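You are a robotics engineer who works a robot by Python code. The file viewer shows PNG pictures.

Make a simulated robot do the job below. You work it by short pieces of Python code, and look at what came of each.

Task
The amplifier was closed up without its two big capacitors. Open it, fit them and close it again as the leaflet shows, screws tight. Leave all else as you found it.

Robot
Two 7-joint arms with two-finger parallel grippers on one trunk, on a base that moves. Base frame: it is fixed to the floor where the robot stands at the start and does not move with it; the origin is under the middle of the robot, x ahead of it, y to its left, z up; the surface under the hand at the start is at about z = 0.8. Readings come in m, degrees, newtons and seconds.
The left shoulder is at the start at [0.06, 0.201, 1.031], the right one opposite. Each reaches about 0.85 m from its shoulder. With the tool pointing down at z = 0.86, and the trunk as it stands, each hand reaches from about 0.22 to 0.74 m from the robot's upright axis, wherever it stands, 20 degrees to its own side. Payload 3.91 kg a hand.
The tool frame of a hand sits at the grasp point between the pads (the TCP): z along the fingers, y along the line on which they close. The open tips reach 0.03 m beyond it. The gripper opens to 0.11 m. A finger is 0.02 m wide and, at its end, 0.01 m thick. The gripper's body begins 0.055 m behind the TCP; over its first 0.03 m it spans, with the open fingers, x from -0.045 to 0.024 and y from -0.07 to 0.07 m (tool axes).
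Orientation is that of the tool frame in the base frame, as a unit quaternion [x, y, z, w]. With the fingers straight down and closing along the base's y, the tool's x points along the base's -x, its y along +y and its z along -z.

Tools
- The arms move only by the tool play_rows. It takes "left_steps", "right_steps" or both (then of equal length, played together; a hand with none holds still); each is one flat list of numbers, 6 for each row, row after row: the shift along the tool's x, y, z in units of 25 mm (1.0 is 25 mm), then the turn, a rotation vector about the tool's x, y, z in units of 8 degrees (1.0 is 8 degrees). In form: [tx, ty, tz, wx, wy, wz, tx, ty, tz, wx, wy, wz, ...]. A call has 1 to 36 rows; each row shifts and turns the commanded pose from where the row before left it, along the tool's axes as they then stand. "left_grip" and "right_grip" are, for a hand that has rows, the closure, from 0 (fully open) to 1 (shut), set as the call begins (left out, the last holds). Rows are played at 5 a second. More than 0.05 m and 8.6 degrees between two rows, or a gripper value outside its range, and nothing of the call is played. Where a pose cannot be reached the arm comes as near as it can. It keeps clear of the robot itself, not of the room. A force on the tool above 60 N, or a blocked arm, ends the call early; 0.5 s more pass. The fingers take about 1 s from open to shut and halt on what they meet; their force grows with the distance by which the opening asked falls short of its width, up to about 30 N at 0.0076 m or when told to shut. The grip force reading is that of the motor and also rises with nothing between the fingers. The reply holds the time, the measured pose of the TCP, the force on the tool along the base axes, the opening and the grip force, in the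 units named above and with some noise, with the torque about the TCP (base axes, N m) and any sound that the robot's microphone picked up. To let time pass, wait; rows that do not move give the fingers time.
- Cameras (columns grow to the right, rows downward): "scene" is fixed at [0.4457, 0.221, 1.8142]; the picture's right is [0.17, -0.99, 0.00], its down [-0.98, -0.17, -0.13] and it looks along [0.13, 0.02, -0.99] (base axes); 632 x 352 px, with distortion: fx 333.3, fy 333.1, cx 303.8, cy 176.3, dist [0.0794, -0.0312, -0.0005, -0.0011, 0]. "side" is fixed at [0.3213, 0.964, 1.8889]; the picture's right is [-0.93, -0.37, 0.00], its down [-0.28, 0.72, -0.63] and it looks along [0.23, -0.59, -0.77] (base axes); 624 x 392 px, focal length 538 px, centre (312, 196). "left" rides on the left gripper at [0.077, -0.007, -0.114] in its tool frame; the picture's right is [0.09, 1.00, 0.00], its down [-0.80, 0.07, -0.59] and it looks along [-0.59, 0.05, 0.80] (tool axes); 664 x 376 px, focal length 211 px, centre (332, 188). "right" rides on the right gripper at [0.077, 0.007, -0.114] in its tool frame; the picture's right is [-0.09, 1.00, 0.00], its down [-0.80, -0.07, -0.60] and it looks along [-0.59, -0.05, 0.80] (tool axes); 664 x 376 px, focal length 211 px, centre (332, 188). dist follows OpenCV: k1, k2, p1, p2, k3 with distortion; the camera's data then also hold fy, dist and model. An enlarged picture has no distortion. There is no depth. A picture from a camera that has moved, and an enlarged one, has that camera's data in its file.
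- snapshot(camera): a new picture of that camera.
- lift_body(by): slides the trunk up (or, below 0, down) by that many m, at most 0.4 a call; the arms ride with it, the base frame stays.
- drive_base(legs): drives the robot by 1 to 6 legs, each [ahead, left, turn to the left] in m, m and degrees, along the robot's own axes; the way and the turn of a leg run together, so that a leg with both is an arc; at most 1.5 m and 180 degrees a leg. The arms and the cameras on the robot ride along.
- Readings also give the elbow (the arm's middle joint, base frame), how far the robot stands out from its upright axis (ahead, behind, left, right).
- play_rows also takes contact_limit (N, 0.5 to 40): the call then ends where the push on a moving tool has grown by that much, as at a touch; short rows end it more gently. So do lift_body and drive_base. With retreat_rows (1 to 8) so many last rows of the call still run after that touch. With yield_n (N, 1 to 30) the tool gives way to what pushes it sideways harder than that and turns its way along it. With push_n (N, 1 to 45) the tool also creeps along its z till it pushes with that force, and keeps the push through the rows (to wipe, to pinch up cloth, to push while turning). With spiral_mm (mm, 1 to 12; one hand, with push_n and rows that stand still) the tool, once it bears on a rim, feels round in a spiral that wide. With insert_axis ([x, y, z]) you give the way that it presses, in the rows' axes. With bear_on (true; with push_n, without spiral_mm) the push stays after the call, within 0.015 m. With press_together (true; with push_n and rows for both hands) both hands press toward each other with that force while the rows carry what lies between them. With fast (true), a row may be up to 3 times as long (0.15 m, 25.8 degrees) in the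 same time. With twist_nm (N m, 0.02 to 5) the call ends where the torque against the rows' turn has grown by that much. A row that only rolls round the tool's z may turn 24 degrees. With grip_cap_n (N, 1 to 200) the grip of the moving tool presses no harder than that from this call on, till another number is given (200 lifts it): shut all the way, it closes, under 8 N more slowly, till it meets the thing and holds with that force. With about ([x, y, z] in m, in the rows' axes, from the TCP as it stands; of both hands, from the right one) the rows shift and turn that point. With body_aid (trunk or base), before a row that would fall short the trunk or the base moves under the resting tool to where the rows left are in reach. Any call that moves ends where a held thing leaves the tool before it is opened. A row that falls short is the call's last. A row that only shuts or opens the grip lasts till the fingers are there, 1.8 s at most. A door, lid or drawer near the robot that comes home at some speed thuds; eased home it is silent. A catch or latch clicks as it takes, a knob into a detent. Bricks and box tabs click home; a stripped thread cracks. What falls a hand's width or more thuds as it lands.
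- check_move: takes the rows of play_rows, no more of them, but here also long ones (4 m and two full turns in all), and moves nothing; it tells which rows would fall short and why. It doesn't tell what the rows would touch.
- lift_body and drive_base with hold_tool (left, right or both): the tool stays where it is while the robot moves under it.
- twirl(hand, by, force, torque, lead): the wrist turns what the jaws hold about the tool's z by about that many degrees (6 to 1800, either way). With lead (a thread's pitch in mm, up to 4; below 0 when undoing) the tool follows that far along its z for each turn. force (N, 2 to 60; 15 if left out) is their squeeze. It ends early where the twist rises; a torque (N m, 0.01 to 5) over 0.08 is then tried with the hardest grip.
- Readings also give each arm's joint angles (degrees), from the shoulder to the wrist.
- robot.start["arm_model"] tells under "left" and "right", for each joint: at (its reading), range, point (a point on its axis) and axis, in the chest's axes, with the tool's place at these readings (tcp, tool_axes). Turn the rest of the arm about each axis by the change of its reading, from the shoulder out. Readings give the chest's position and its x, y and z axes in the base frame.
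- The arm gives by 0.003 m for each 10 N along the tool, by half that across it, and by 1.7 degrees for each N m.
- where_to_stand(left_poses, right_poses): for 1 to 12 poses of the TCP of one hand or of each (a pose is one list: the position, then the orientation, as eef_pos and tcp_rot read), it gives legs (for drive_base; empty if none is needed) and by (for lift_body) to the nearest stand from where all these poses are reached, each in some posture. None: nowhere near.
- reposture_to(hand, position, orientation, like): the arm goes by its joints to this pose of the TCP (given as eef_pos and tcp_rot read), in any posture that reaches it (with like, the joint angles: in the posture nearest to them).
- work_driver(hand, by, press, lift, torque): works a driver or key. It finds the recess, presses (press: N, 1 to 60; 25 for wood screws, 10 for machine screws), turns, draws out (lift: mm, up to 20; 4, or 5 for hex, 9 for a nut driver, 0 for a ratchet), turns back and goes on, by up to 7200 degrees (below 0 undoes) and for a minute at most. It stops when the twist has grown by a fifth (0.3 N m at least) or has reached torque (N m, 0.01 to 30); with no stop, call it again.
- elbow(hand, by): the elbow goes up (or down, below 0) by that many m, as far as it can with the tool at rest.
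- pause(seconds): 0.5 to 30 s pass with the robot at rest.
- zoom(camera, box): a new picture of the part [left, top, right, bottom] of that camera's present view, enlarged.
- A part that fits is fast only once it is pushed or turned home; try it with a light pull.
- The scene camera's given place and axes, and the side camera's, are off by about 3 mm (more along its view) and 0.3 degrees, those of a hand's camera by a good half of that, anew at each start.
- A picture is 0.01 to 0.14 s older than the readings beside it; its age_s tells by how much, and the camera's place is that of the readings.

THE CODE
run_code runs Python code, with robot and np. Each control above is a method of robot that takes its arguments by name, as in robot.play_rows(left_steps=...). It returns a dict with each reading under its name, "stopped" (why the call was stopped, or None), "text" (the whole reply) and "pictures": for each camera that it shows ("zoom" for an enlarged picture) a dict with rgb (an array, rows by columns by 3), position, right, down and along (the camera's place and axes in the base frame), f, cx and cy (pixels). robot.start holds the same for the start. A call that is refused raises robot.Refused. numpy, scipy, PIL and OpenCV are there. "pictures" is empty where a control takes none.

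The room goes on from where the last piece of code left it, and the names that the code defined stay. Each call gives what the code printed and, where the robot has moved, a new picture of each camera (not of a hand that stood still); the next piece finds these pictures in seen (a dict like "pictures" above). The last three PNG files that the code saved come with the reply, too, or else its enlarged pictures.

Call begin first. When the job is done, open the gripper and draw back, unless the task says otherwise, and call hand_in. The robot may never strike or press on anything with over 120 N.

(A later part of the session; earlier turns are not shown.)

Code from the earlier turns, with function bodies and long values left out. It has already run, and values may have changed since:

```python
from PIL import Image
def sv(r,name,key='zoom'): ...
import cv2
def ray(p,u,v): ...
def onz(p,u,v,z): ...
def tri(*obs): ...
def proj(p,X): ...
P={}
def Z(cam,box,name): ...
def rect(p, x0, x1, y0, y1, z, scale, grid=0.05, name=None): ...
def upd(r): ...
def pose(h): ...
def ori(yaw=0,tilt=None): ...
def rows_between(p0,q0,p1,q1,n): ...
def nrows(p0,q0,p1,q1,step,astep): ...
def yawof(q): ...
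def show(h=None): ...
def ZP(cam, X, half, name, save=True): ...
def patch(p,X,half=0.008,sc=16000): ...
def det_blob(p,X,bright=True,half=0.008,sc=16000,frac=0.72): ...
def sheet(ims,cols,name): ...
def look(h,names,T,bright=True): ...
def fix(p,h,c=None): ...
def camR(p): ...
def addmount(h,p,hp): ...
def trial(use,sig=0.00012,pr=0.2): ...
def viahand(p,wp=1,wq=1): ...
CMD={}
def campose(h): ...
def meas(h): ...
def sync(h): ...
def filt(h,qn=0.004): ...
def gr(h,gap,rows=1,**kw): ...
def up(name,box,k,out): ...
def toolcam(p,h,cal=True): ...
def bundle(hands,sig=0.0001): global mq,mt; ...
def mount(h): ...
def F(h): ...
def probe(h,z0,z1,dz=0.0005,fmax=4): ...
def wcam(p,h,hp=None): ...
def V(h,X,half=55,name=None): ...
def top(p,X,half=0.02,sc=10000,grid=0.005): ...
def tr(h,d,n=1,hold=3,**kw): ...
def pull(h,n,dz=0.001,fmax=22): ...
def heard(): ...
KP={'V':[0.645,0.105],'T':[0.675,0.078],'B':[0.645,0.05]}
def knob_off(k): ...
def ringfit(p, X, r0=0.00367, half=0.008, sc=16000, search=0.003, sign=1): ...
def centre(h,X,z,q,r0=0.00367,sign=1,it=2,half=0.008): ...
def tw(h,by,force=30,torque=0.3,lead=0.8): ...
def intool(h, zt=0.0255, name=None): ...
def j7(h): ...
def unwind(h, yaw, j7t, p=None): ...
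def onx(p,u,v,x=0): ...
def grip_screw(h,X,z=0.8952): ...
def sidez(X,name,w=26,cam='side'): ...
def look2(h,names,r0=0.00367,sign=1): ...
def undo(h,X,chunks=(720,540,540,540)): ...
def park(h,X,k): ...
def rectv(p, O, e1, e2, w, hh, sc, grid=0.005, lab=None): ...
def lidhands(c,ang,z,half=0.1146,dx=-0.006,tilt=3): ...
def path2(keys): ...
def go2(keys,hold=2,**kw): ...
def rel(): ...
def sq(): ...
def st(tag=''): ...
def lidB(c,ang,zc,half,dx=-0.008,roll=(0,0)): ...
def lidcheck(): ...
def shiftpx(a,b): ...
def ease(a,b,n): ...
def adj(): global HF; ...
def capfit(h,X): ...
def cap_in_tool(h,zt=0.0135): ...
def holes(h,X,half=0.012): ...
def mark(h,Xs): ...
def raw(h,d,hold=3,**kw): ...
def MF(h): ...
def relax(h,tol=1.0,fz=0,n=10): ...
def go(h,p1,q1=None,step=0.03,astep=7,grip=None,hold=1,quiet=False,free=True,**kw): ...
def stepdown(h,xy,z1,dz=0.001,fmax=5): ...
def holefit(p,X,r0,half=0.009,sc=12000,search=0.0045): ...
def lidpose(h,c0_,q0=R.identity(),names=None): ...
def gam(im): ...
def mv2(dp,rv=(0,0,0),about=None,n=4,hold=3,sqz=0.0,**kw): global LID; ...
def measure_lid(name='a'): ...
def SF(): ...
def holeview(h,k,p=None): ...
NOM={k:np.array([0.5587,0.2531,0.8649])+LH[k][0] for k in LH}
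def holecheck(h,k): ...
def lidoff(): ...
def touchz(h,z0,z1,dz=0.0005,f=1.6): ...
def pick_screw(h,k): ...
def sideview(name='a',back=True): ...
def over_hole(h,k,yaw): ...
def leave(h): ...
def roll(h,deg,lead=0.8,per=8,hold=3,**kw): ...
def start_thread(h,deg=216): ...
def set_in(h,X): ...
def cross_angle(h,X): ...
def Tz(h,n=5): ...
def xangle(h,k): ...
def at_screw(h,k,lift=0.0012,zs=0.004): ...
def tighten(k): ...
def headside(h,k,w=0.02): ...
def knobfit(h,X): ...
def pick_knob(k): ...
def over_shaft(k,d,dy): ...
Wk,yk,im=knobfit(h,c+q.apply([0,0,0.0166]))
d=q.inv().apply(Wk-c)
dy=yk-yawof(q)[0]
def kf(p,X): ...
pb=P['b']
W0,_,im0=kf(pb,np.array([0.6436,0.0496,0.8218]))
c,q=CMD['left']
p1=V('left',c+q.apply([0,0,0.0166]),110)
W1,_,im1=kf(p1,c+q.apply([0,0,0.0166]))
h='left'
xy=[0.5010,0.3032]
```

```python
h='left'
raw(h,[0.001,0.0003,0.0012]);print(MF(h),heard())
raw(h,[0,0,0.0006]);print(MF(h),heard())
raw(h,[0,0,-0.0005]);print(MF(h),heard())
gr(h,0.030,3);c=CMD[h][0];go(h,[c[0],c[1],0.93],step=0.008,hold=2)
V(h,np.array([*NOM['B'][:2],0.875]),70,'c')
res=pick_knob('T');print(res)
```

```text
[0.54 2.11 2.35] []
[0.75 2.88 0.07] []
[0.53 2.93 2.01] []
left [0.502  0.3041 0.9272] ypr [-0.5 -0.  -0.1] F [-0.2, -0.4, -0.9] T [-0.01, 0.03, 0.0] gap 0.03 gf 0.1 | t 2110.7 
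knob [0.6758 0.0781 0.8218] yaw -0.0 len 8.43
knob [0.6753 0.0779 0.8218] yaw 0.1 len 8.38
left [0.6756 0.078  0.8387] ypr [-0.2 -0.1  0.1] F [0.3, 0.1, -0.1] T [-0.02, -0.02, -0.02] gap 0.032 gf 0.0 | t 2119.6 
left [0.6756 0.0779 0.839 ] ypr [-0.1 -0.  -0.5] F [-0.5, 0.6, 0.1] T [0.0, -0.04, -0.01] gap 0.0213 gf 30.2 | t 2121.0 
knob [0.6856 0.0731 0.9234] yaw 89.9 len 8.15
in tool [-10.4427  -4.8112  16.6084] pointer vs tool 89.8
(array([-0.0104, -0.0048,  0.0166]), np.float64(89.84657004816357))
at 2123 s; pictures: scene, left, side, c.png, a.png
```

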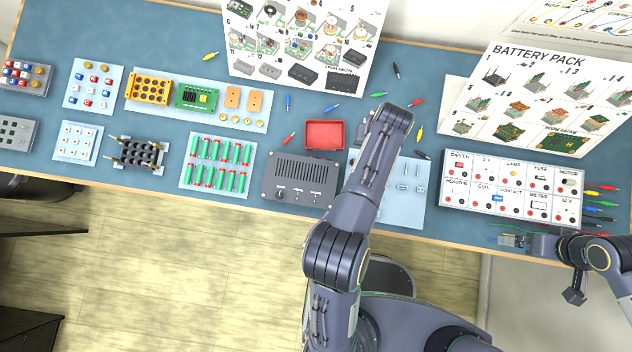

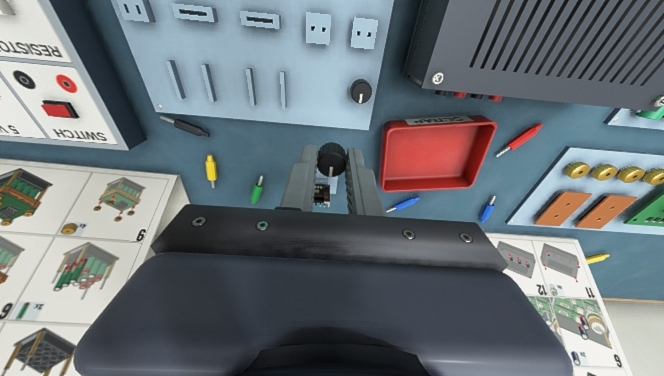

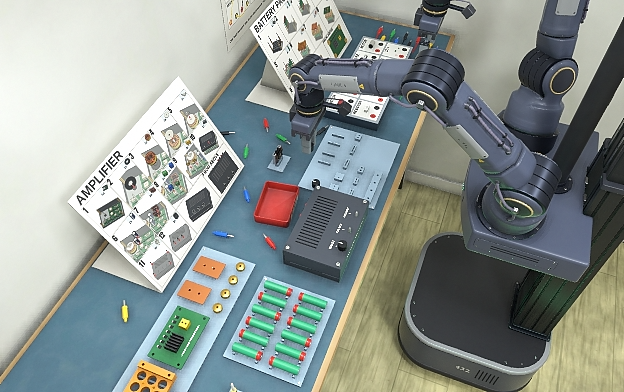

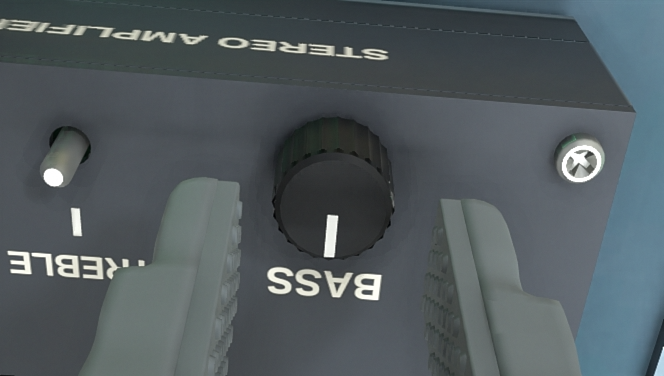

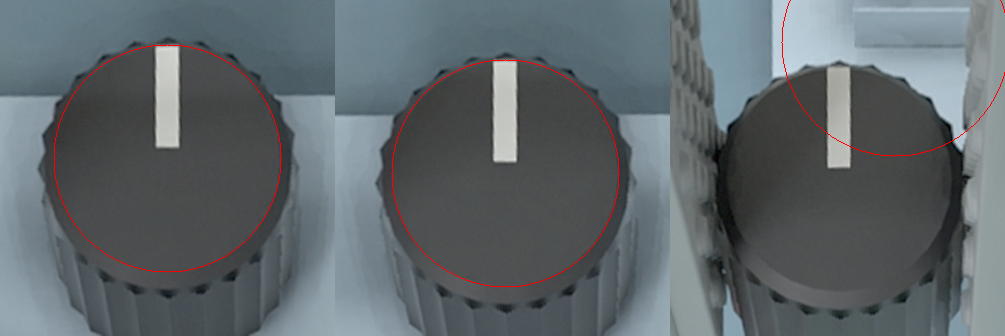

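```python
h='left'
go(h,[0.503,0.2531,0.95],ori(0),quiet=True,hold=2)
c,q=CMD[h];Wk,yk,im=knobfit(h,c+q.apply([0.001,0,0.0166]));d=q.inv().apply(Wk-c);dy=yk-yawof(q)[0];print('in tool',d*1e3,'pointer vs tool',round(dy,1))
Image.fromarray(im).save('a.png')
def over_shaft2(k,d,dy):
    h='left';X=np.array([NOM[k][0],NOM[k][1],0.879]);q=ori(-dy);o=q.apply([d[0],d[1],0]);ims=[];Ws=[]
    for z in (0.951,0.946):
        go(h,[X[0]-o[0],X[1]-o[1],z],q,hold=3,quiet=True);X,im,r,s=ringfit(V(h,X),X,0.00165,search=0.003);ims.append(im);Ws.append(X);print('shaft',X,round(r*1e3,2),round(s,1))
    sheet(ims,2,'b');V(h,X,55,'c');return (0.5*Ws[0]+0.5*Ws[1])-o
if abs(dy)<5:
    xy=over_shaft2('T',d,dy);print(xy)
```

```text
knob [0.502  0.2535 0.9328] yaw 0.0 len 8.32
in tool [ 0.95   -0.0833 16.6   ] pointer vs tool 0.0
shaft [0.5027 0.2526 0.879 ] 1.73 15.6
shaft [0.5024 0.2529 0.879 ] 1.73 16.3
[0.5035 0.2528 0.879 ]
at 2127 s; pictures: scene, left, side, a.png, b.png, c.png
```

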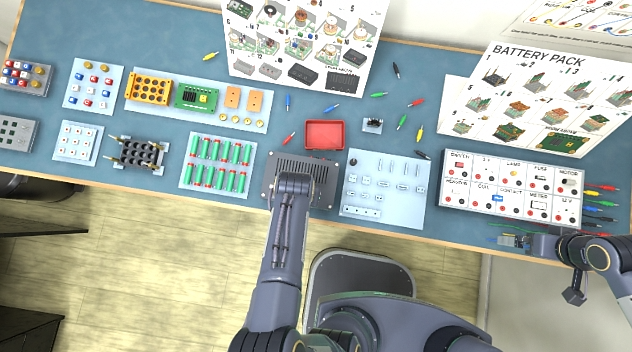

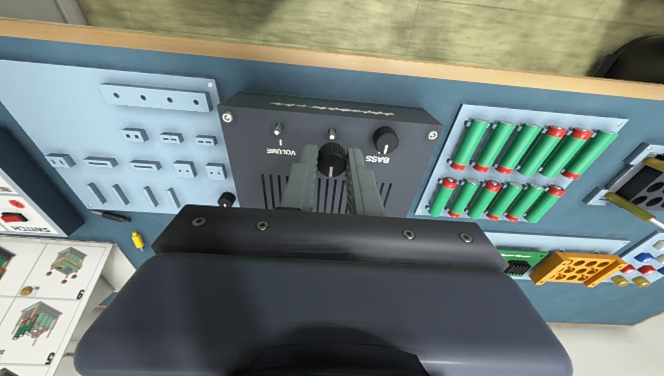

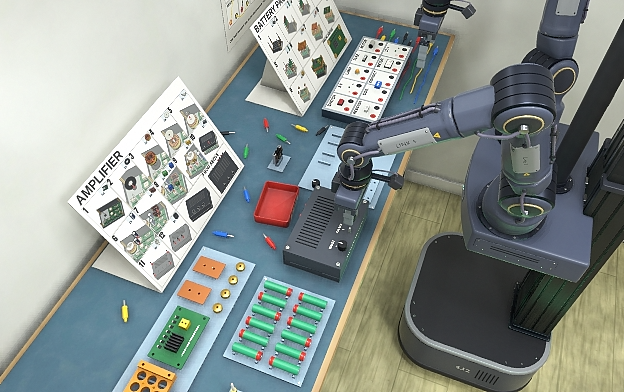

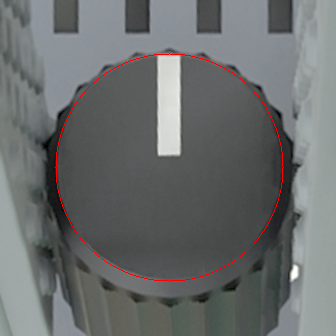

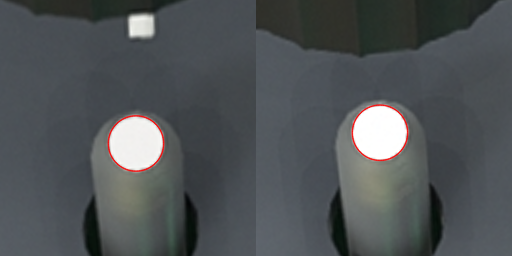

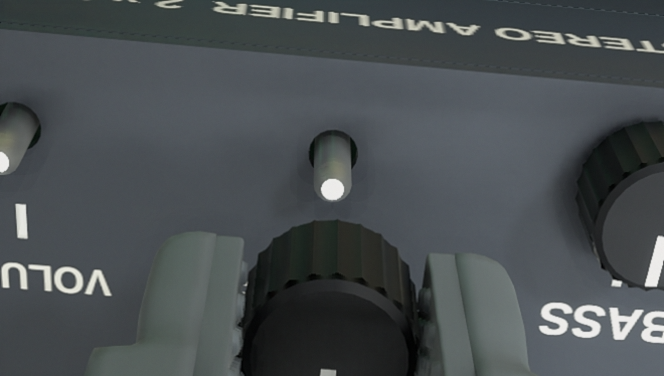

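```python
h='left';xy=[0.5047,0.2532]
go(h,[*xy,0.922],step=0.005,hold=2,quiet=True);go(h,[*xy,0.913],step=0.002,hold=3)
stepdown(h,xy,0.8975,0.001,6)
V(h,np.array([*NOM['T'][:2],0.875]),70,'a')
```

```text
left [0.5055 0.2527 0.9134] ypr [-0.1 -0.1  0. ] F [-0.7, -0.4, -0.2] T [0.01, 0.0, 0.04] gap 0.0213 gf 30.1 | t 2130.6 
0.912 [0.5062 0.2526 0.9126] [ 0.24  0.21 -0.37] []
0.911 [0.5059 0.2513 0.9108] [-0.06 -0.18 -0.27] []
0.91 [0.5051 0.2531 0.911 ] [ 0.04 -0.17 -0.19] []
0.909 [0.5041 0.253  0.9086] [-0.4   0.07  0.34] []
0.908 [0.5041 0.252  0.9076] [-1.6   0.32  1.75] []
0.907 [0.5044 0.2538 0.9081] [-2.63  0.47  0.75] []
0.906 [0.5057 0.2532 0.907 ] [-3.04 -0.2   0.71] []
0.905 [0.5046 0.253  0.9054] [-0.96  0.84  0.37] []
0.904 [0.5052 0.2524 0.9044] [-0.13  0.64  0.39] []
0.903 [0.5043 0.2534 0.9017] [-1.44  0.44  0.2 ] []
0.902 [0.5045 0.2532 0.9014] [-2.05 -0.11 -0.12] []
0.901 [0.5048 0.2528 0.9018] [-1.19 -0.25  0.36] []
0.9 [0.5056 0.2518 0.9005] [-1.51  0.62  0.31] []
0.899 [0.5051 0.2519 0.9001] [-2.23  0.72  4.04] ['heard: snap']
0.898 [0.5051 0.2519 0.9001] [-3.97  0.28  5.  ] []
0.897 [0.5051 0.2519 0.9001] [-3.58 -0.23  7.7 ] []
at 2145 s; pictures: scene, left, side, a.png
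```

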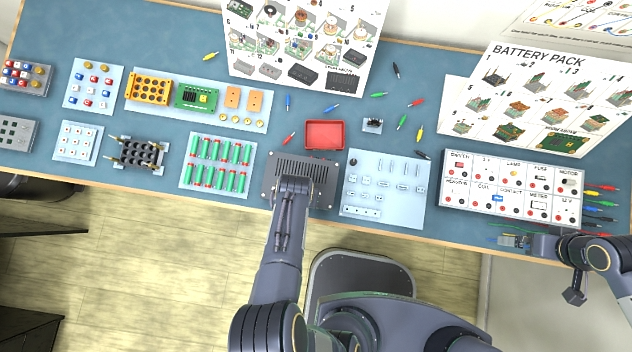

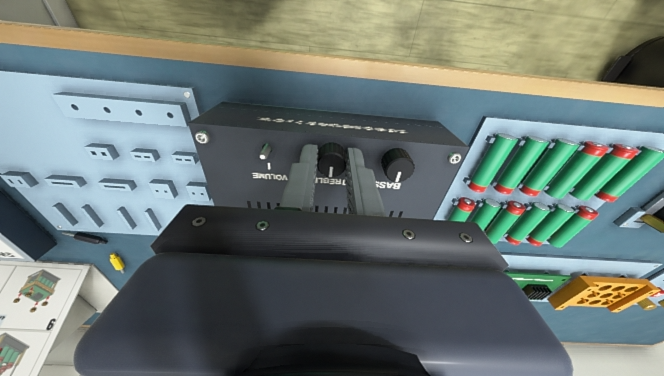

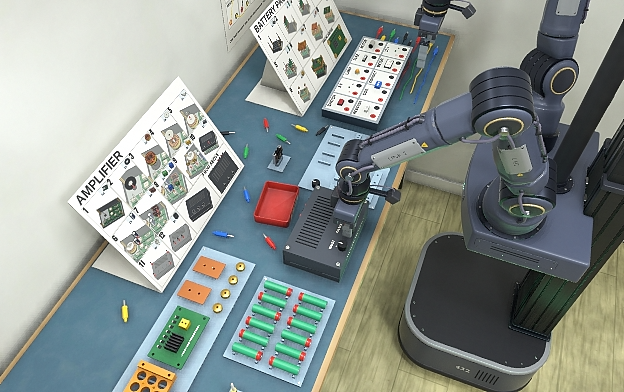

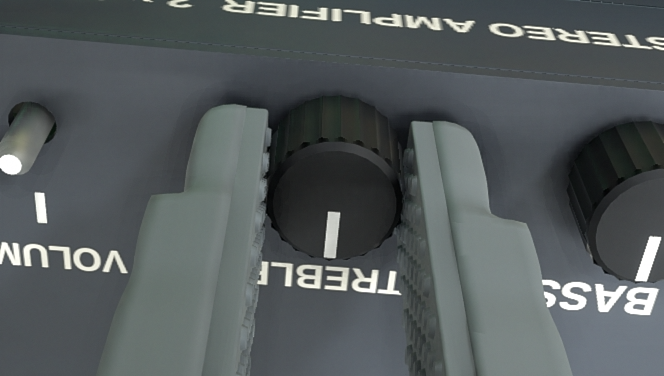

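```python
h='left'
raw(h,[-0.0007,0,0.0022]);print(MF(h),heard())
gr(h,0.029,3);c=CMD[h][0];go(h,[c[0],c[1],0.93],step=0.008,hold=2)
V(h,np.array([*NOM['T'][:2],0.875]),70,'c')
W=np.array([*KP['V'],0.8218]);c=CMD[h][0];go(h,[c[0],c[1],0.95],quiet=True)
go(h,[W[0],W[1],0.95],ori(0),quiet=True);go(h,[W[0],W[1],0.89],ori(0),quiet=True);ims=[]
for z in (0.866,0.857):
    r=go(h,[W[0],W[1],z],ori(0),hold=2,quiet=True,step=0.006,contact_limit=4);W,yaw,im=knobfit(h,W);ims.append(im)
    if r['stopped']: print(r['stopped']);break
sheet(ims,2,'a');V(h,W,120,'b');show(h)
```

```text
[-1.42  0.69  2.04] []
left [0.5049 0.2528 0.9305] ypr [-0.1  0.1 -0.1] F [0.2, -0.4, 0.1] T [-0.01, -0.01, 0.04] gap 0.0291 gf 0.0 | t 2148.4 
knob [0.6438 0.105  0.8218] yaw 0.0 len 8.4
knob [0.6446 0.1053 0.8218] yaw -0.2 len 8.37
left [0.6432 0.1055 0.858 ] ypr [-0.   0.1 -0.1] F [0.0, 0.6, -0.3] T [0.02, 0.01, 0.01] gap 0.0291 gf 0.0 | t 2155.1
at 2155 s; pictures: scene, left, side, c.png, a.png, b.png
```

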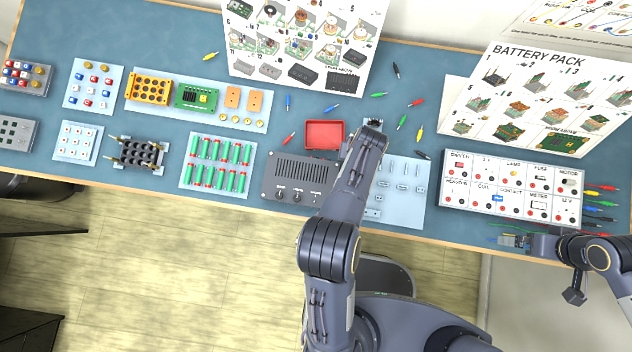

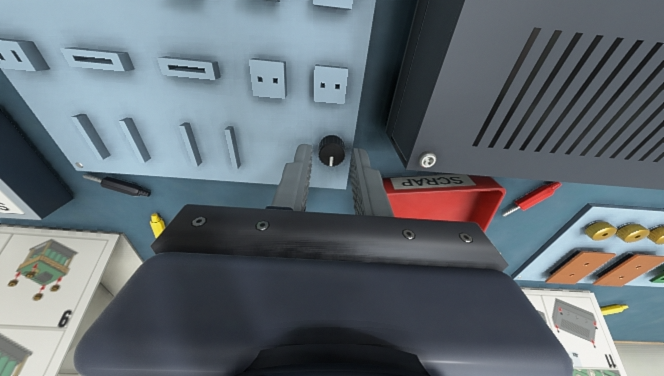

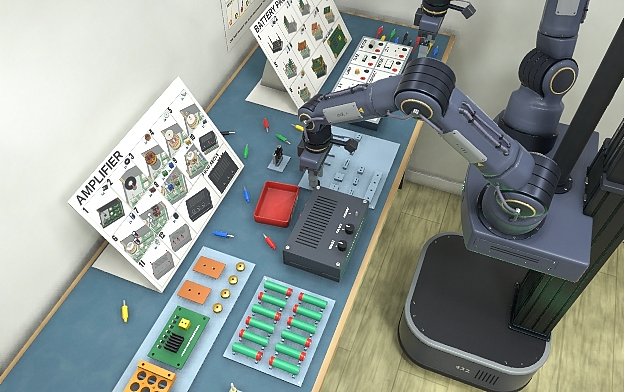

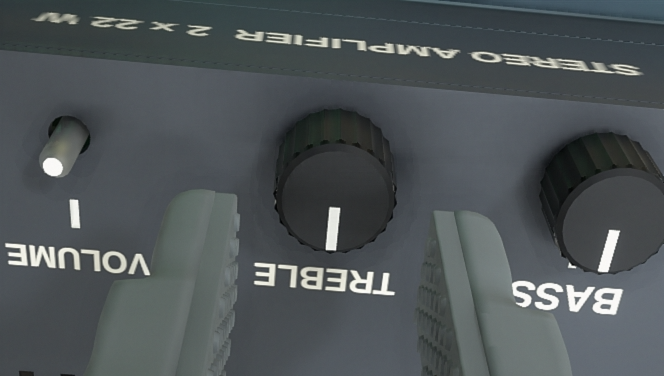

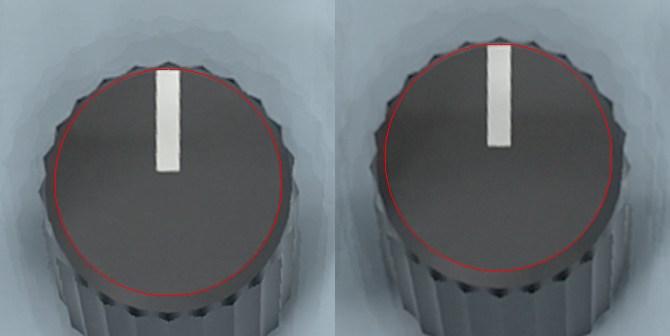

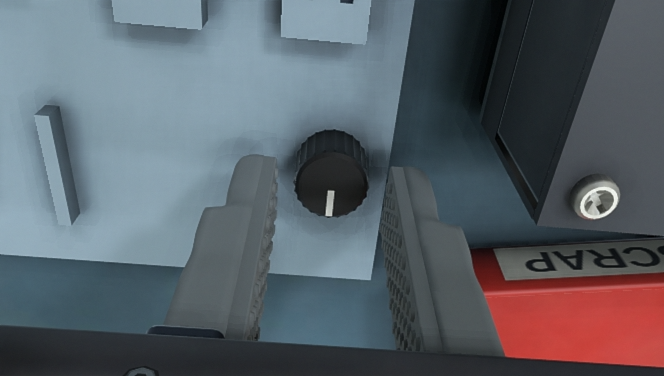

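```python
h='left'
r=go(h,[0.6444,0.1052,0.8385],ori(0),step=0.003,contact_limit=4,free=False)
if not r['stopped']:
    gr(h,0,4);show(h);tr(h,[0,0,0.02],n=4,hold=0);go(h,[0.6444,0.1052,0.95],quiet=True)
    go(h,[0.503,0.2031,0.95],ori(0),quiet=True,hold=2)
    c,q=CMD[h];Wk,yk,im=knobfit(h,c+q.apply([0.0,0,0.0166]));d=q.inv().apply(Wk-c);dy=yk-yawof(q)[0];print('in tool',d*1e3,'pointer vs tool',round(dy,1))
    Image.fromarray(im).save('a.png')
    if abs(dy)<5:
        xy=over_shaft2('V',d,dy);print(xy)
```

```text
left [0.6446 0.1051 0.8395] ypr [-0.   0.1 -0.1] F [-0.4, 0.4, 0.0] T [-0.02, -0.01, 0.03] gap 0.0291 gf 0.1 | t 2156.9 
left [0.6443 0.1056 0.8392] ypr [-0.   0.2 -0.1] F [0.5, -0.2, -0.9] T [0.01, 0.03, 0.0] gap 0.021 gf 30.2 | t 2158.4 
knob [0.5027 0.203  0.9334] yaw 0.1 len 8.38
in tool [ 0.3313 -0.019  16.6002] pointer vs tool 0.1
shaft [0.5027 0.2035 0.879 ] 1.7 15.6
shaft [0.5027 0.2032 0.879 ] 1.7 14.9
[0.503  0.2034 0.879 ]
at 2165 s; pictures: scene, left, side, a.png, b.png, c.png
```

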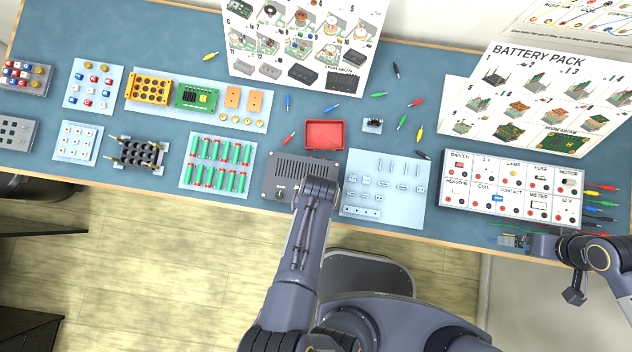

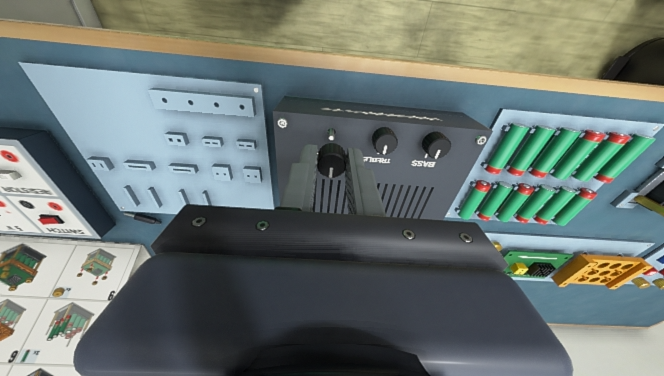

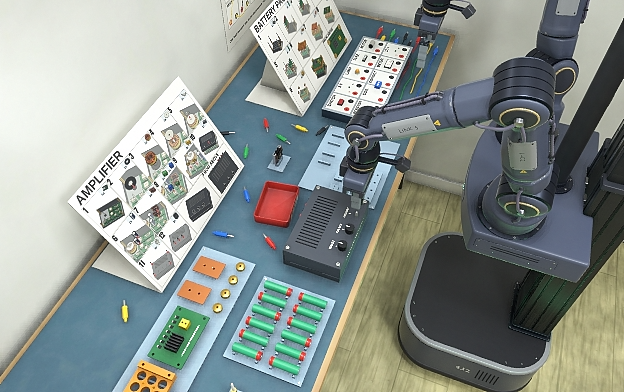

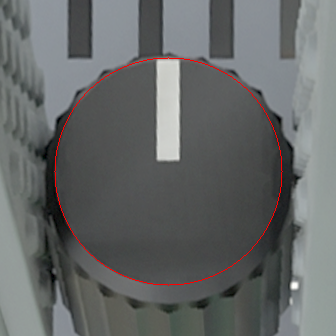

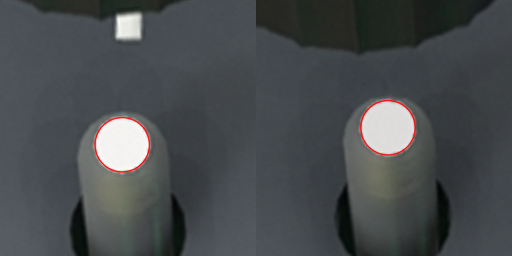

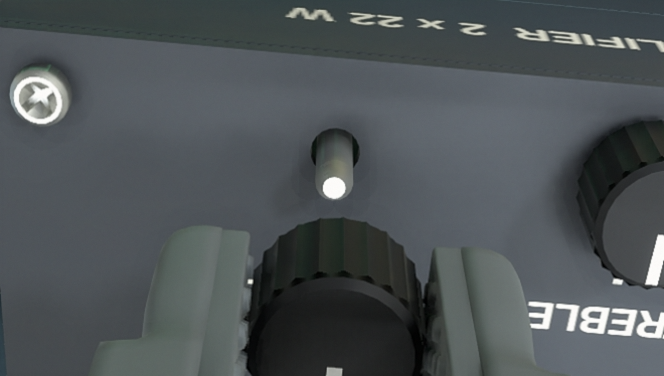

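```python
h='left';xy=[0.5038,0.2034]
go(h,[*xy,0.922],step=0.005,hold=2,quiet=True);go(h,[*xy,0.913],step=0.002,hold=3)
stepdown(h,xy,0.8975,0.001,6)
V(h,np.array([*NOM['V'][:2],0.875]),70,'a')
```

```text
left [0.5044 0.2036 0.9125] ypr [-0.   0.2 -0.1] F [-0.7, 0.5, -0.1] T [0.01, 0.04, 0.0] gap 0.021 gf 29.7 | t 2168.1 
0.9119 [0.504  0.2044 0.9114] [-0.27 -0.2  -0.11] []
0.9109 [0.5043 0.2051 0.9113] [ 0.04  0.08 -0.23] []
0.9099 [0.5029 0.2032 0.9099] [-0.01  0.07 -0.18] []
0.9089 [0.5045 0.2031 0.9079] [-0.37 -0.21  0.26] []
0.9079 [0.5046 0.2038 0.9088] [-0.13 -0.07  0.59] []
0.9069 [0.5045 0.2043 0.9058] [-0.04 -0.04  0.3 ] []
0.9059 [0.5041 0.2028 0.9051] [-0.16  0.51  0.04] []
0.9049 [0.5028 0.2042 0.9045] [-0.27 -0.06 -0.39] []
0.9039 [0.5039 0.2019 0.9036] [-0.18  0.01  0.12] []
0.9029 [0.5035 0.2037 0.9023] [-0.38 -0.09  0.09] []
0.9019 [0.5032 0.2034 0.9004] [0.12 0.19 0.09] []
0.9009 [0.502  0.205  0.9005] [-0.15 -0.35 -0.23] []
0.8999 [0.5043 0.2033 0.8983] [0.14 0.5  0.02] []
0.8989 [0.5048 0.2034 0.898 ] [-1.05 -0.35  0.96] []
0.8979 [0.5048 0.2033 0.898 ] [-0.47  0.02  2.01] []
0.8969 [0.5045 0.2033 0.8982] [-0.77  0.32  5.52] ['heard: snap']
at 2183 s; pictures: scene, left, side, a.png
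```

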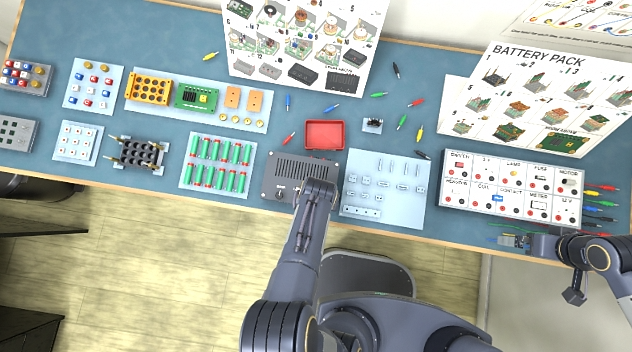

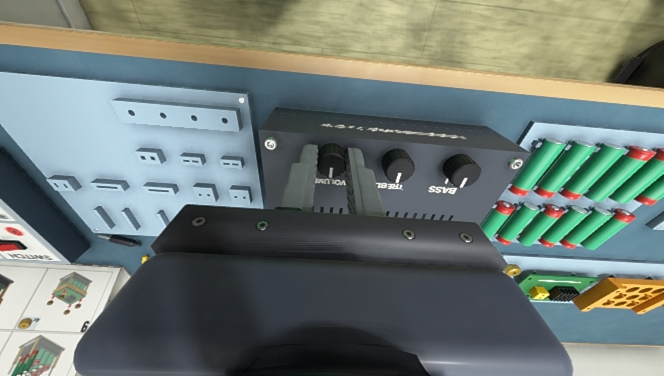

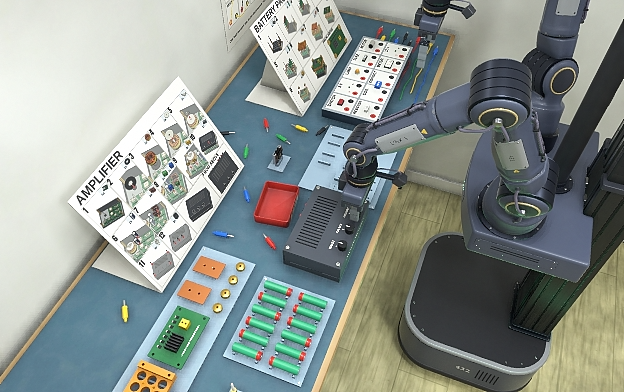

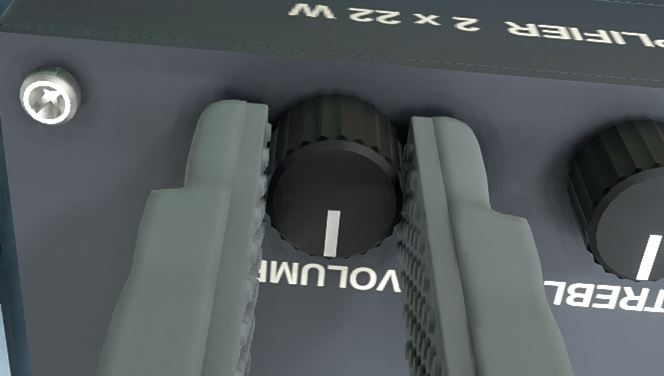

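```python
h='left'
raw(h,[0,0,0.0014]);print(MF(h),heard())
gr(h,0.029,3);c=CMD[h][0];go(h,[c[0],c[1],0.95],step=0.008,hold=1,quiet=True)
gr(h,0.11,3)
go(h,[0.60,0.2531,0.99],ori(0),hold=3)
pv=V(h,np.array([0.545,0.2531,0.87]),135,'c')
go(h,[0.48,0.42,1.05],ori(0),hold=2)
go(h,[0.42,0.55,1.05],ori(0),hold=2)
print(type(P['s1']),P['s1'].keys() if isinstance(P['s1'],dict) else None)
a=Z('scene',[250,142,356,214],'a');b=Z('side',[272,178,382,288],'b')
Image.fromarray(pv['raw']['rgb']).save('c.png')
```

```text
[-0.22  0.3   2.55] []
left [0.5996 0.252  0.99  ] ypr [ 0.   0.  -0.2] F [0.3, 1.0, 0.1] T [-0.02, -0.01, 0.01] gap 0.1098 gf 0.0 | t 2189.8 
left [0.4799 0.4208 1.0502] ypr [ 0.  -0.1 -0.2] F [-0.1, 0.0, -0.1] T [-0.01, -0.02, -0.02] gap 0.1098 gf 0.0 | t 2192.0 
left [0.4201 0.5504 1.0496] ypr [ 0.  -0.1 -0.1] F [0.3, 0.0, -0.2] T [0.02, 0.05, -0.01] gap 0.1098 gf 0.0 | t 2194.3 
<class 'dict'> dict_keys(['position', 'right', 'down', 'along', 'f', 'cx', 'cy', 'age_s', 'rgb'])
at 2194 s; pictures: scene, left, side, a.png, b.png, c.png
```

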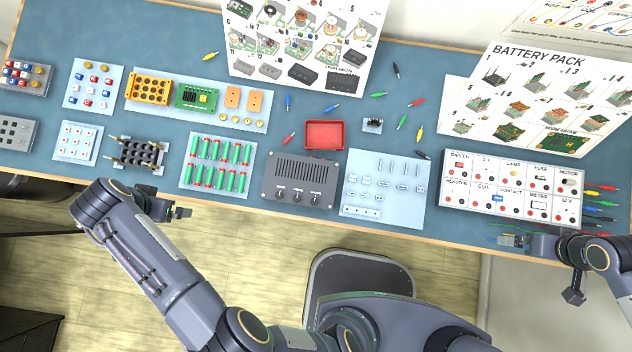

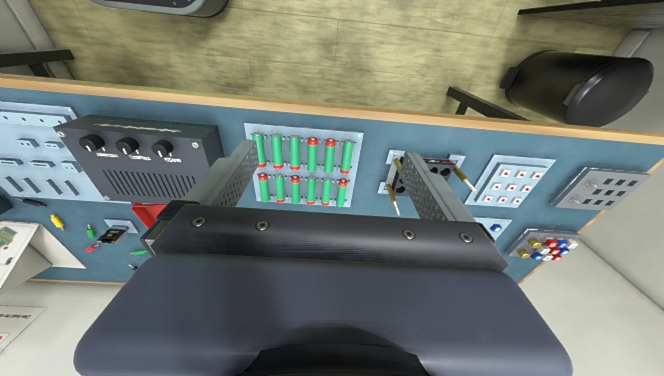

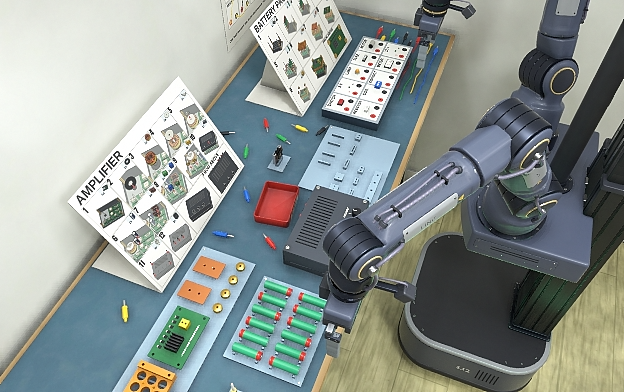

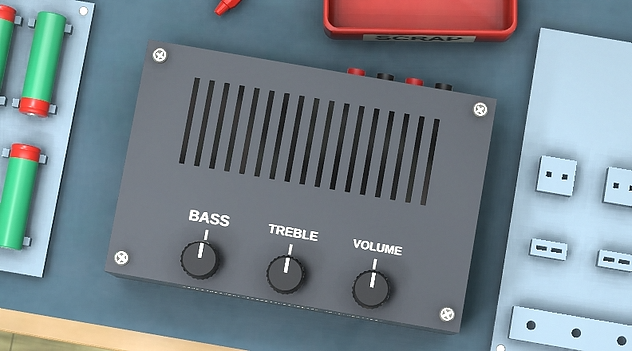

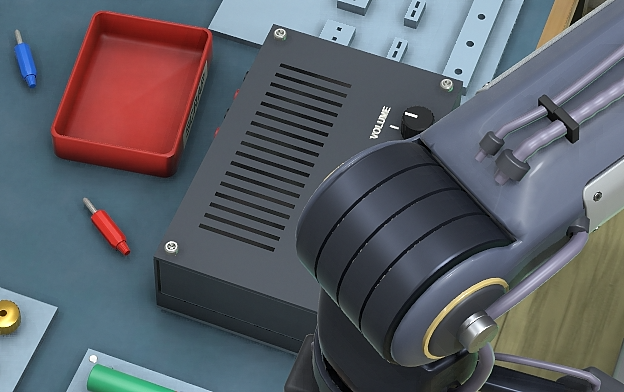

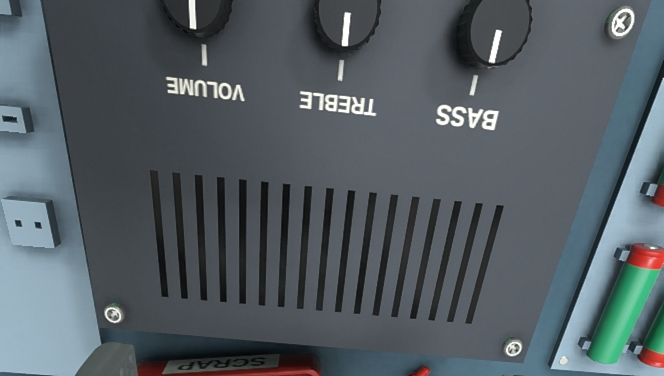

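```python
h='left'
go(h,[0.30,0.50,1.05],ori(0),hold=2)
Z('scene',[250,142,356,214],'a');Z('side',[272,178,382,288],'b')
na=np.array(Image.open('a.png').convert('RGB'));nb=np.array(Image.open('b.png').convert('RGB'))
sn=robot.snapshot(camera='scene')['pictures']['scene']['rgb'];sd=robot.snapshot(camera='side')['pictures']['side']['rgb']
s0=robot.start['pictures']['scene']['rgb'];d0=robot.start['pictures']['side']['rgb']
Z('scene',[218,0,392,100],'l');lf=np.array(Image.open('l.png').convert('RGB'))
def hs(a,b):
    H=max(a.shape[0],b.shape[0]);f=lambda x:np.pad(x,((0,H-x.shape[0]),(0,0),(0,0)));return np.hstack([f(a),f(b)])
def vs(a,b):
    W=max(a.shape[1],b.shape[1]);f=lambda x:np.pad(x,((0,0),(0,W-x.shape[1]),(0,0)));return np.vstack([f(a),f(b)])
Image.fromarray(vs(hs(P['s1']['rgb'],na),hs(P['d1']['rgb'],nb))).save('x.png')
Image.fromarray(vs(hs(s0,sn),hs(d0,sd))).save('y.png')
Z('side',[60,70,252,300],'z')
```

```text
left [0.2981 0.5    1.0501] ypr [ 0.  -0.1 -0.1] F [-0.3, -0.6, 0.7] T [-0.01, 0.03, 0.0] gap 0.1098 gf 0.2 | t 2196.1
at 2196 s; pictures: scene, left, side, x.png, y.png, z.png
```

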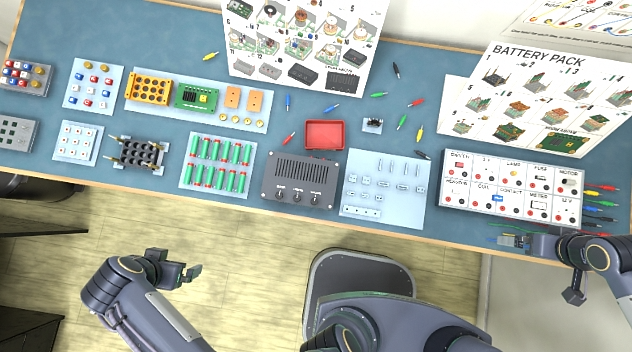

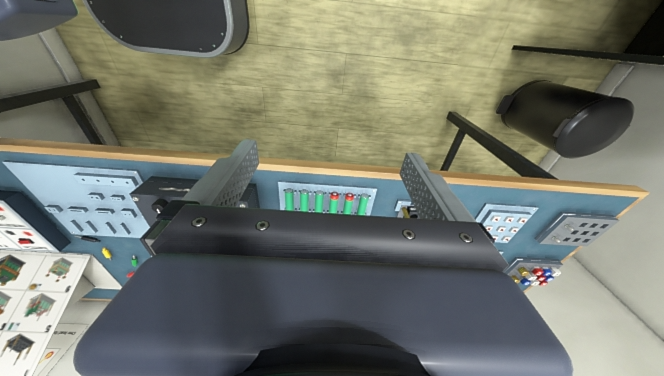

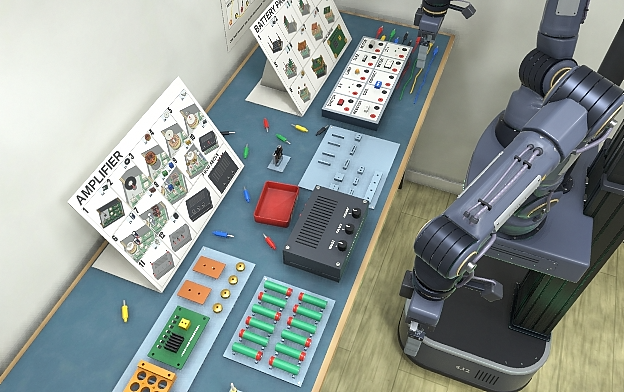

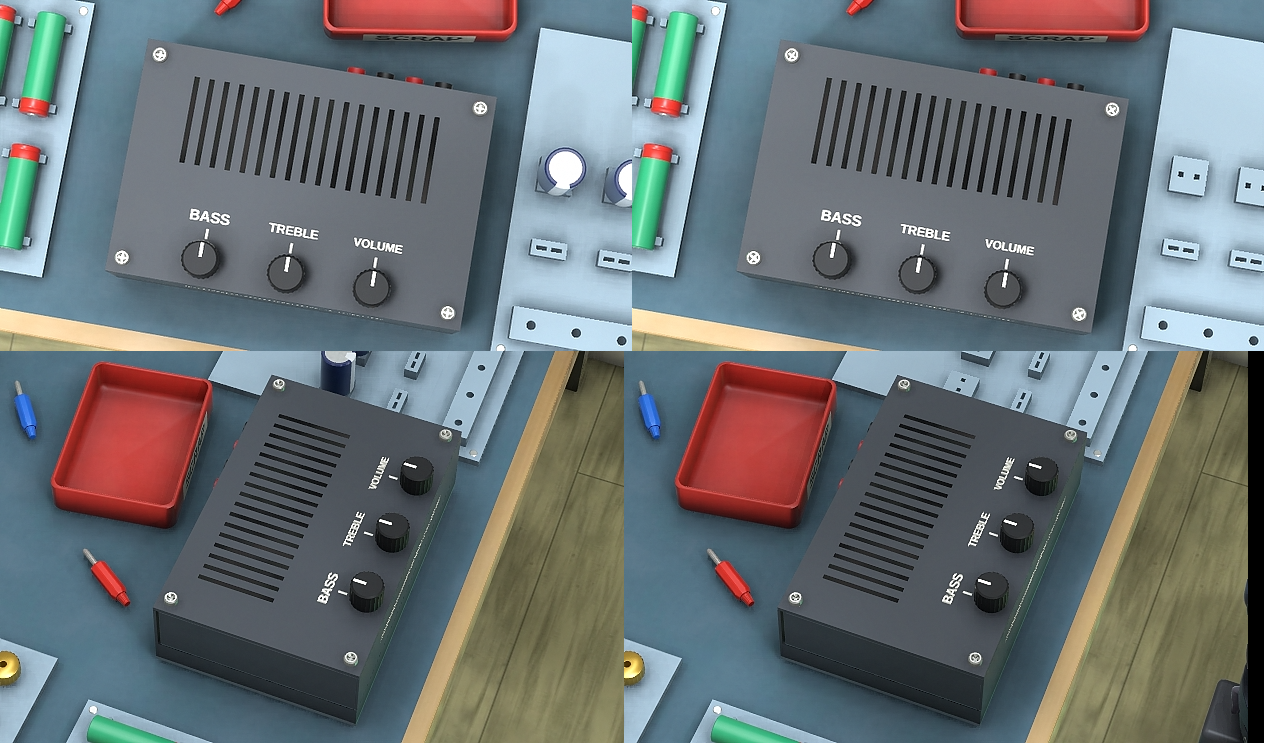

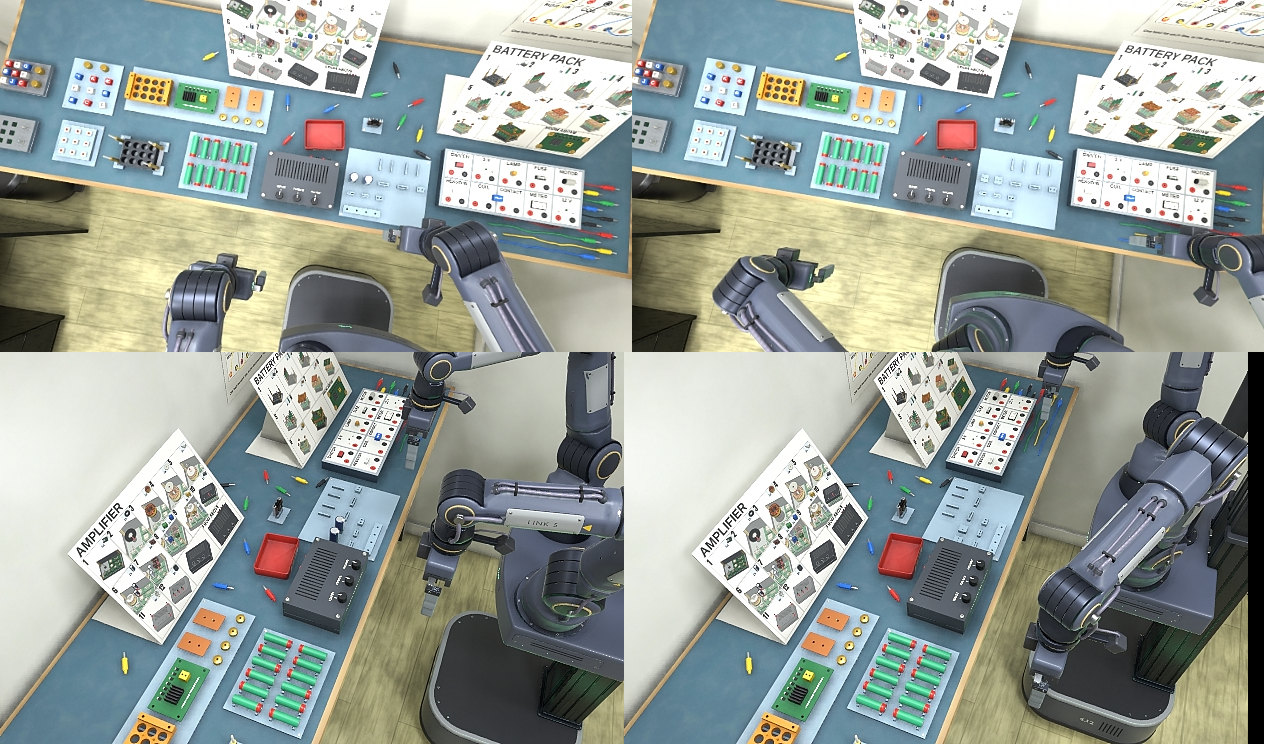

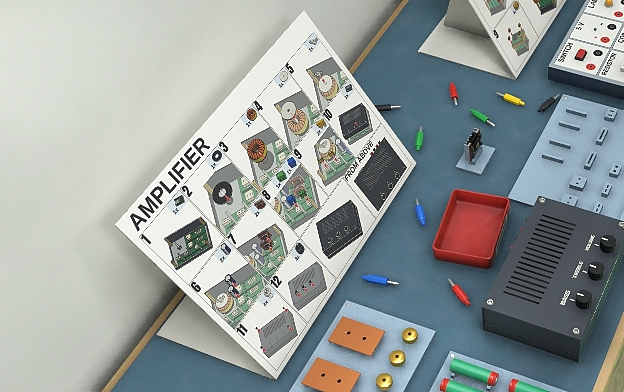

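```python
Z('side',[256,132,304,176],'a');Z('side',[318,196,374,260],'b')
show('left');show('right')
```

```text
left [0.2981 0.5    1.0501] ypr [ 0.  -0.1 -0.1] F [-0.3, -0.6, 0.7] T [-0.01, 0.03, 0.0] gap 0.1098 gf 0.2 | t 2196.1 
right [ 0.4794 -0.3007  1.0209] ypr [-0.  -0.1  0.3] F [0.5, 0.4, -0.3] T [-0.02, 0.03, 0.01] gap 0.1101 gf 0.0 | t 2196.1
at 2196 s; pictures: a.png, b.png
```

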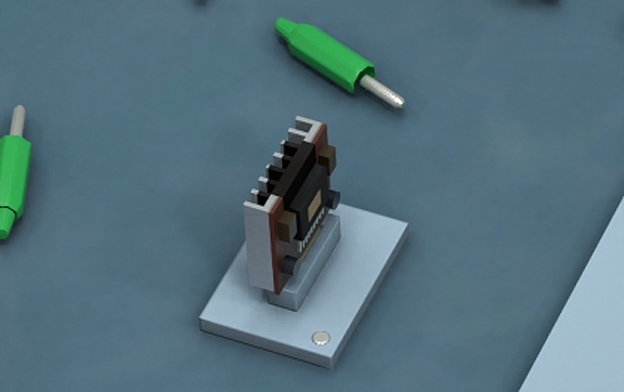

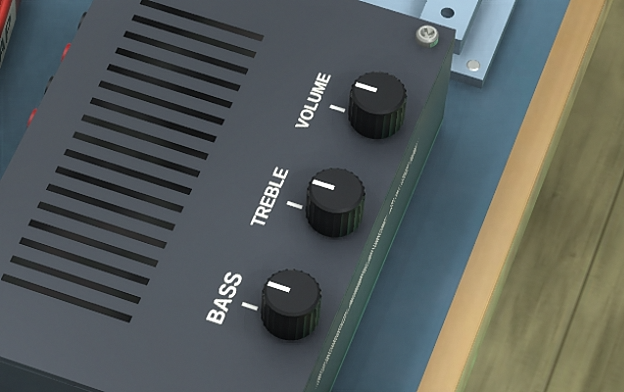

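Request:
hand_in()

```text
Handed in.
```

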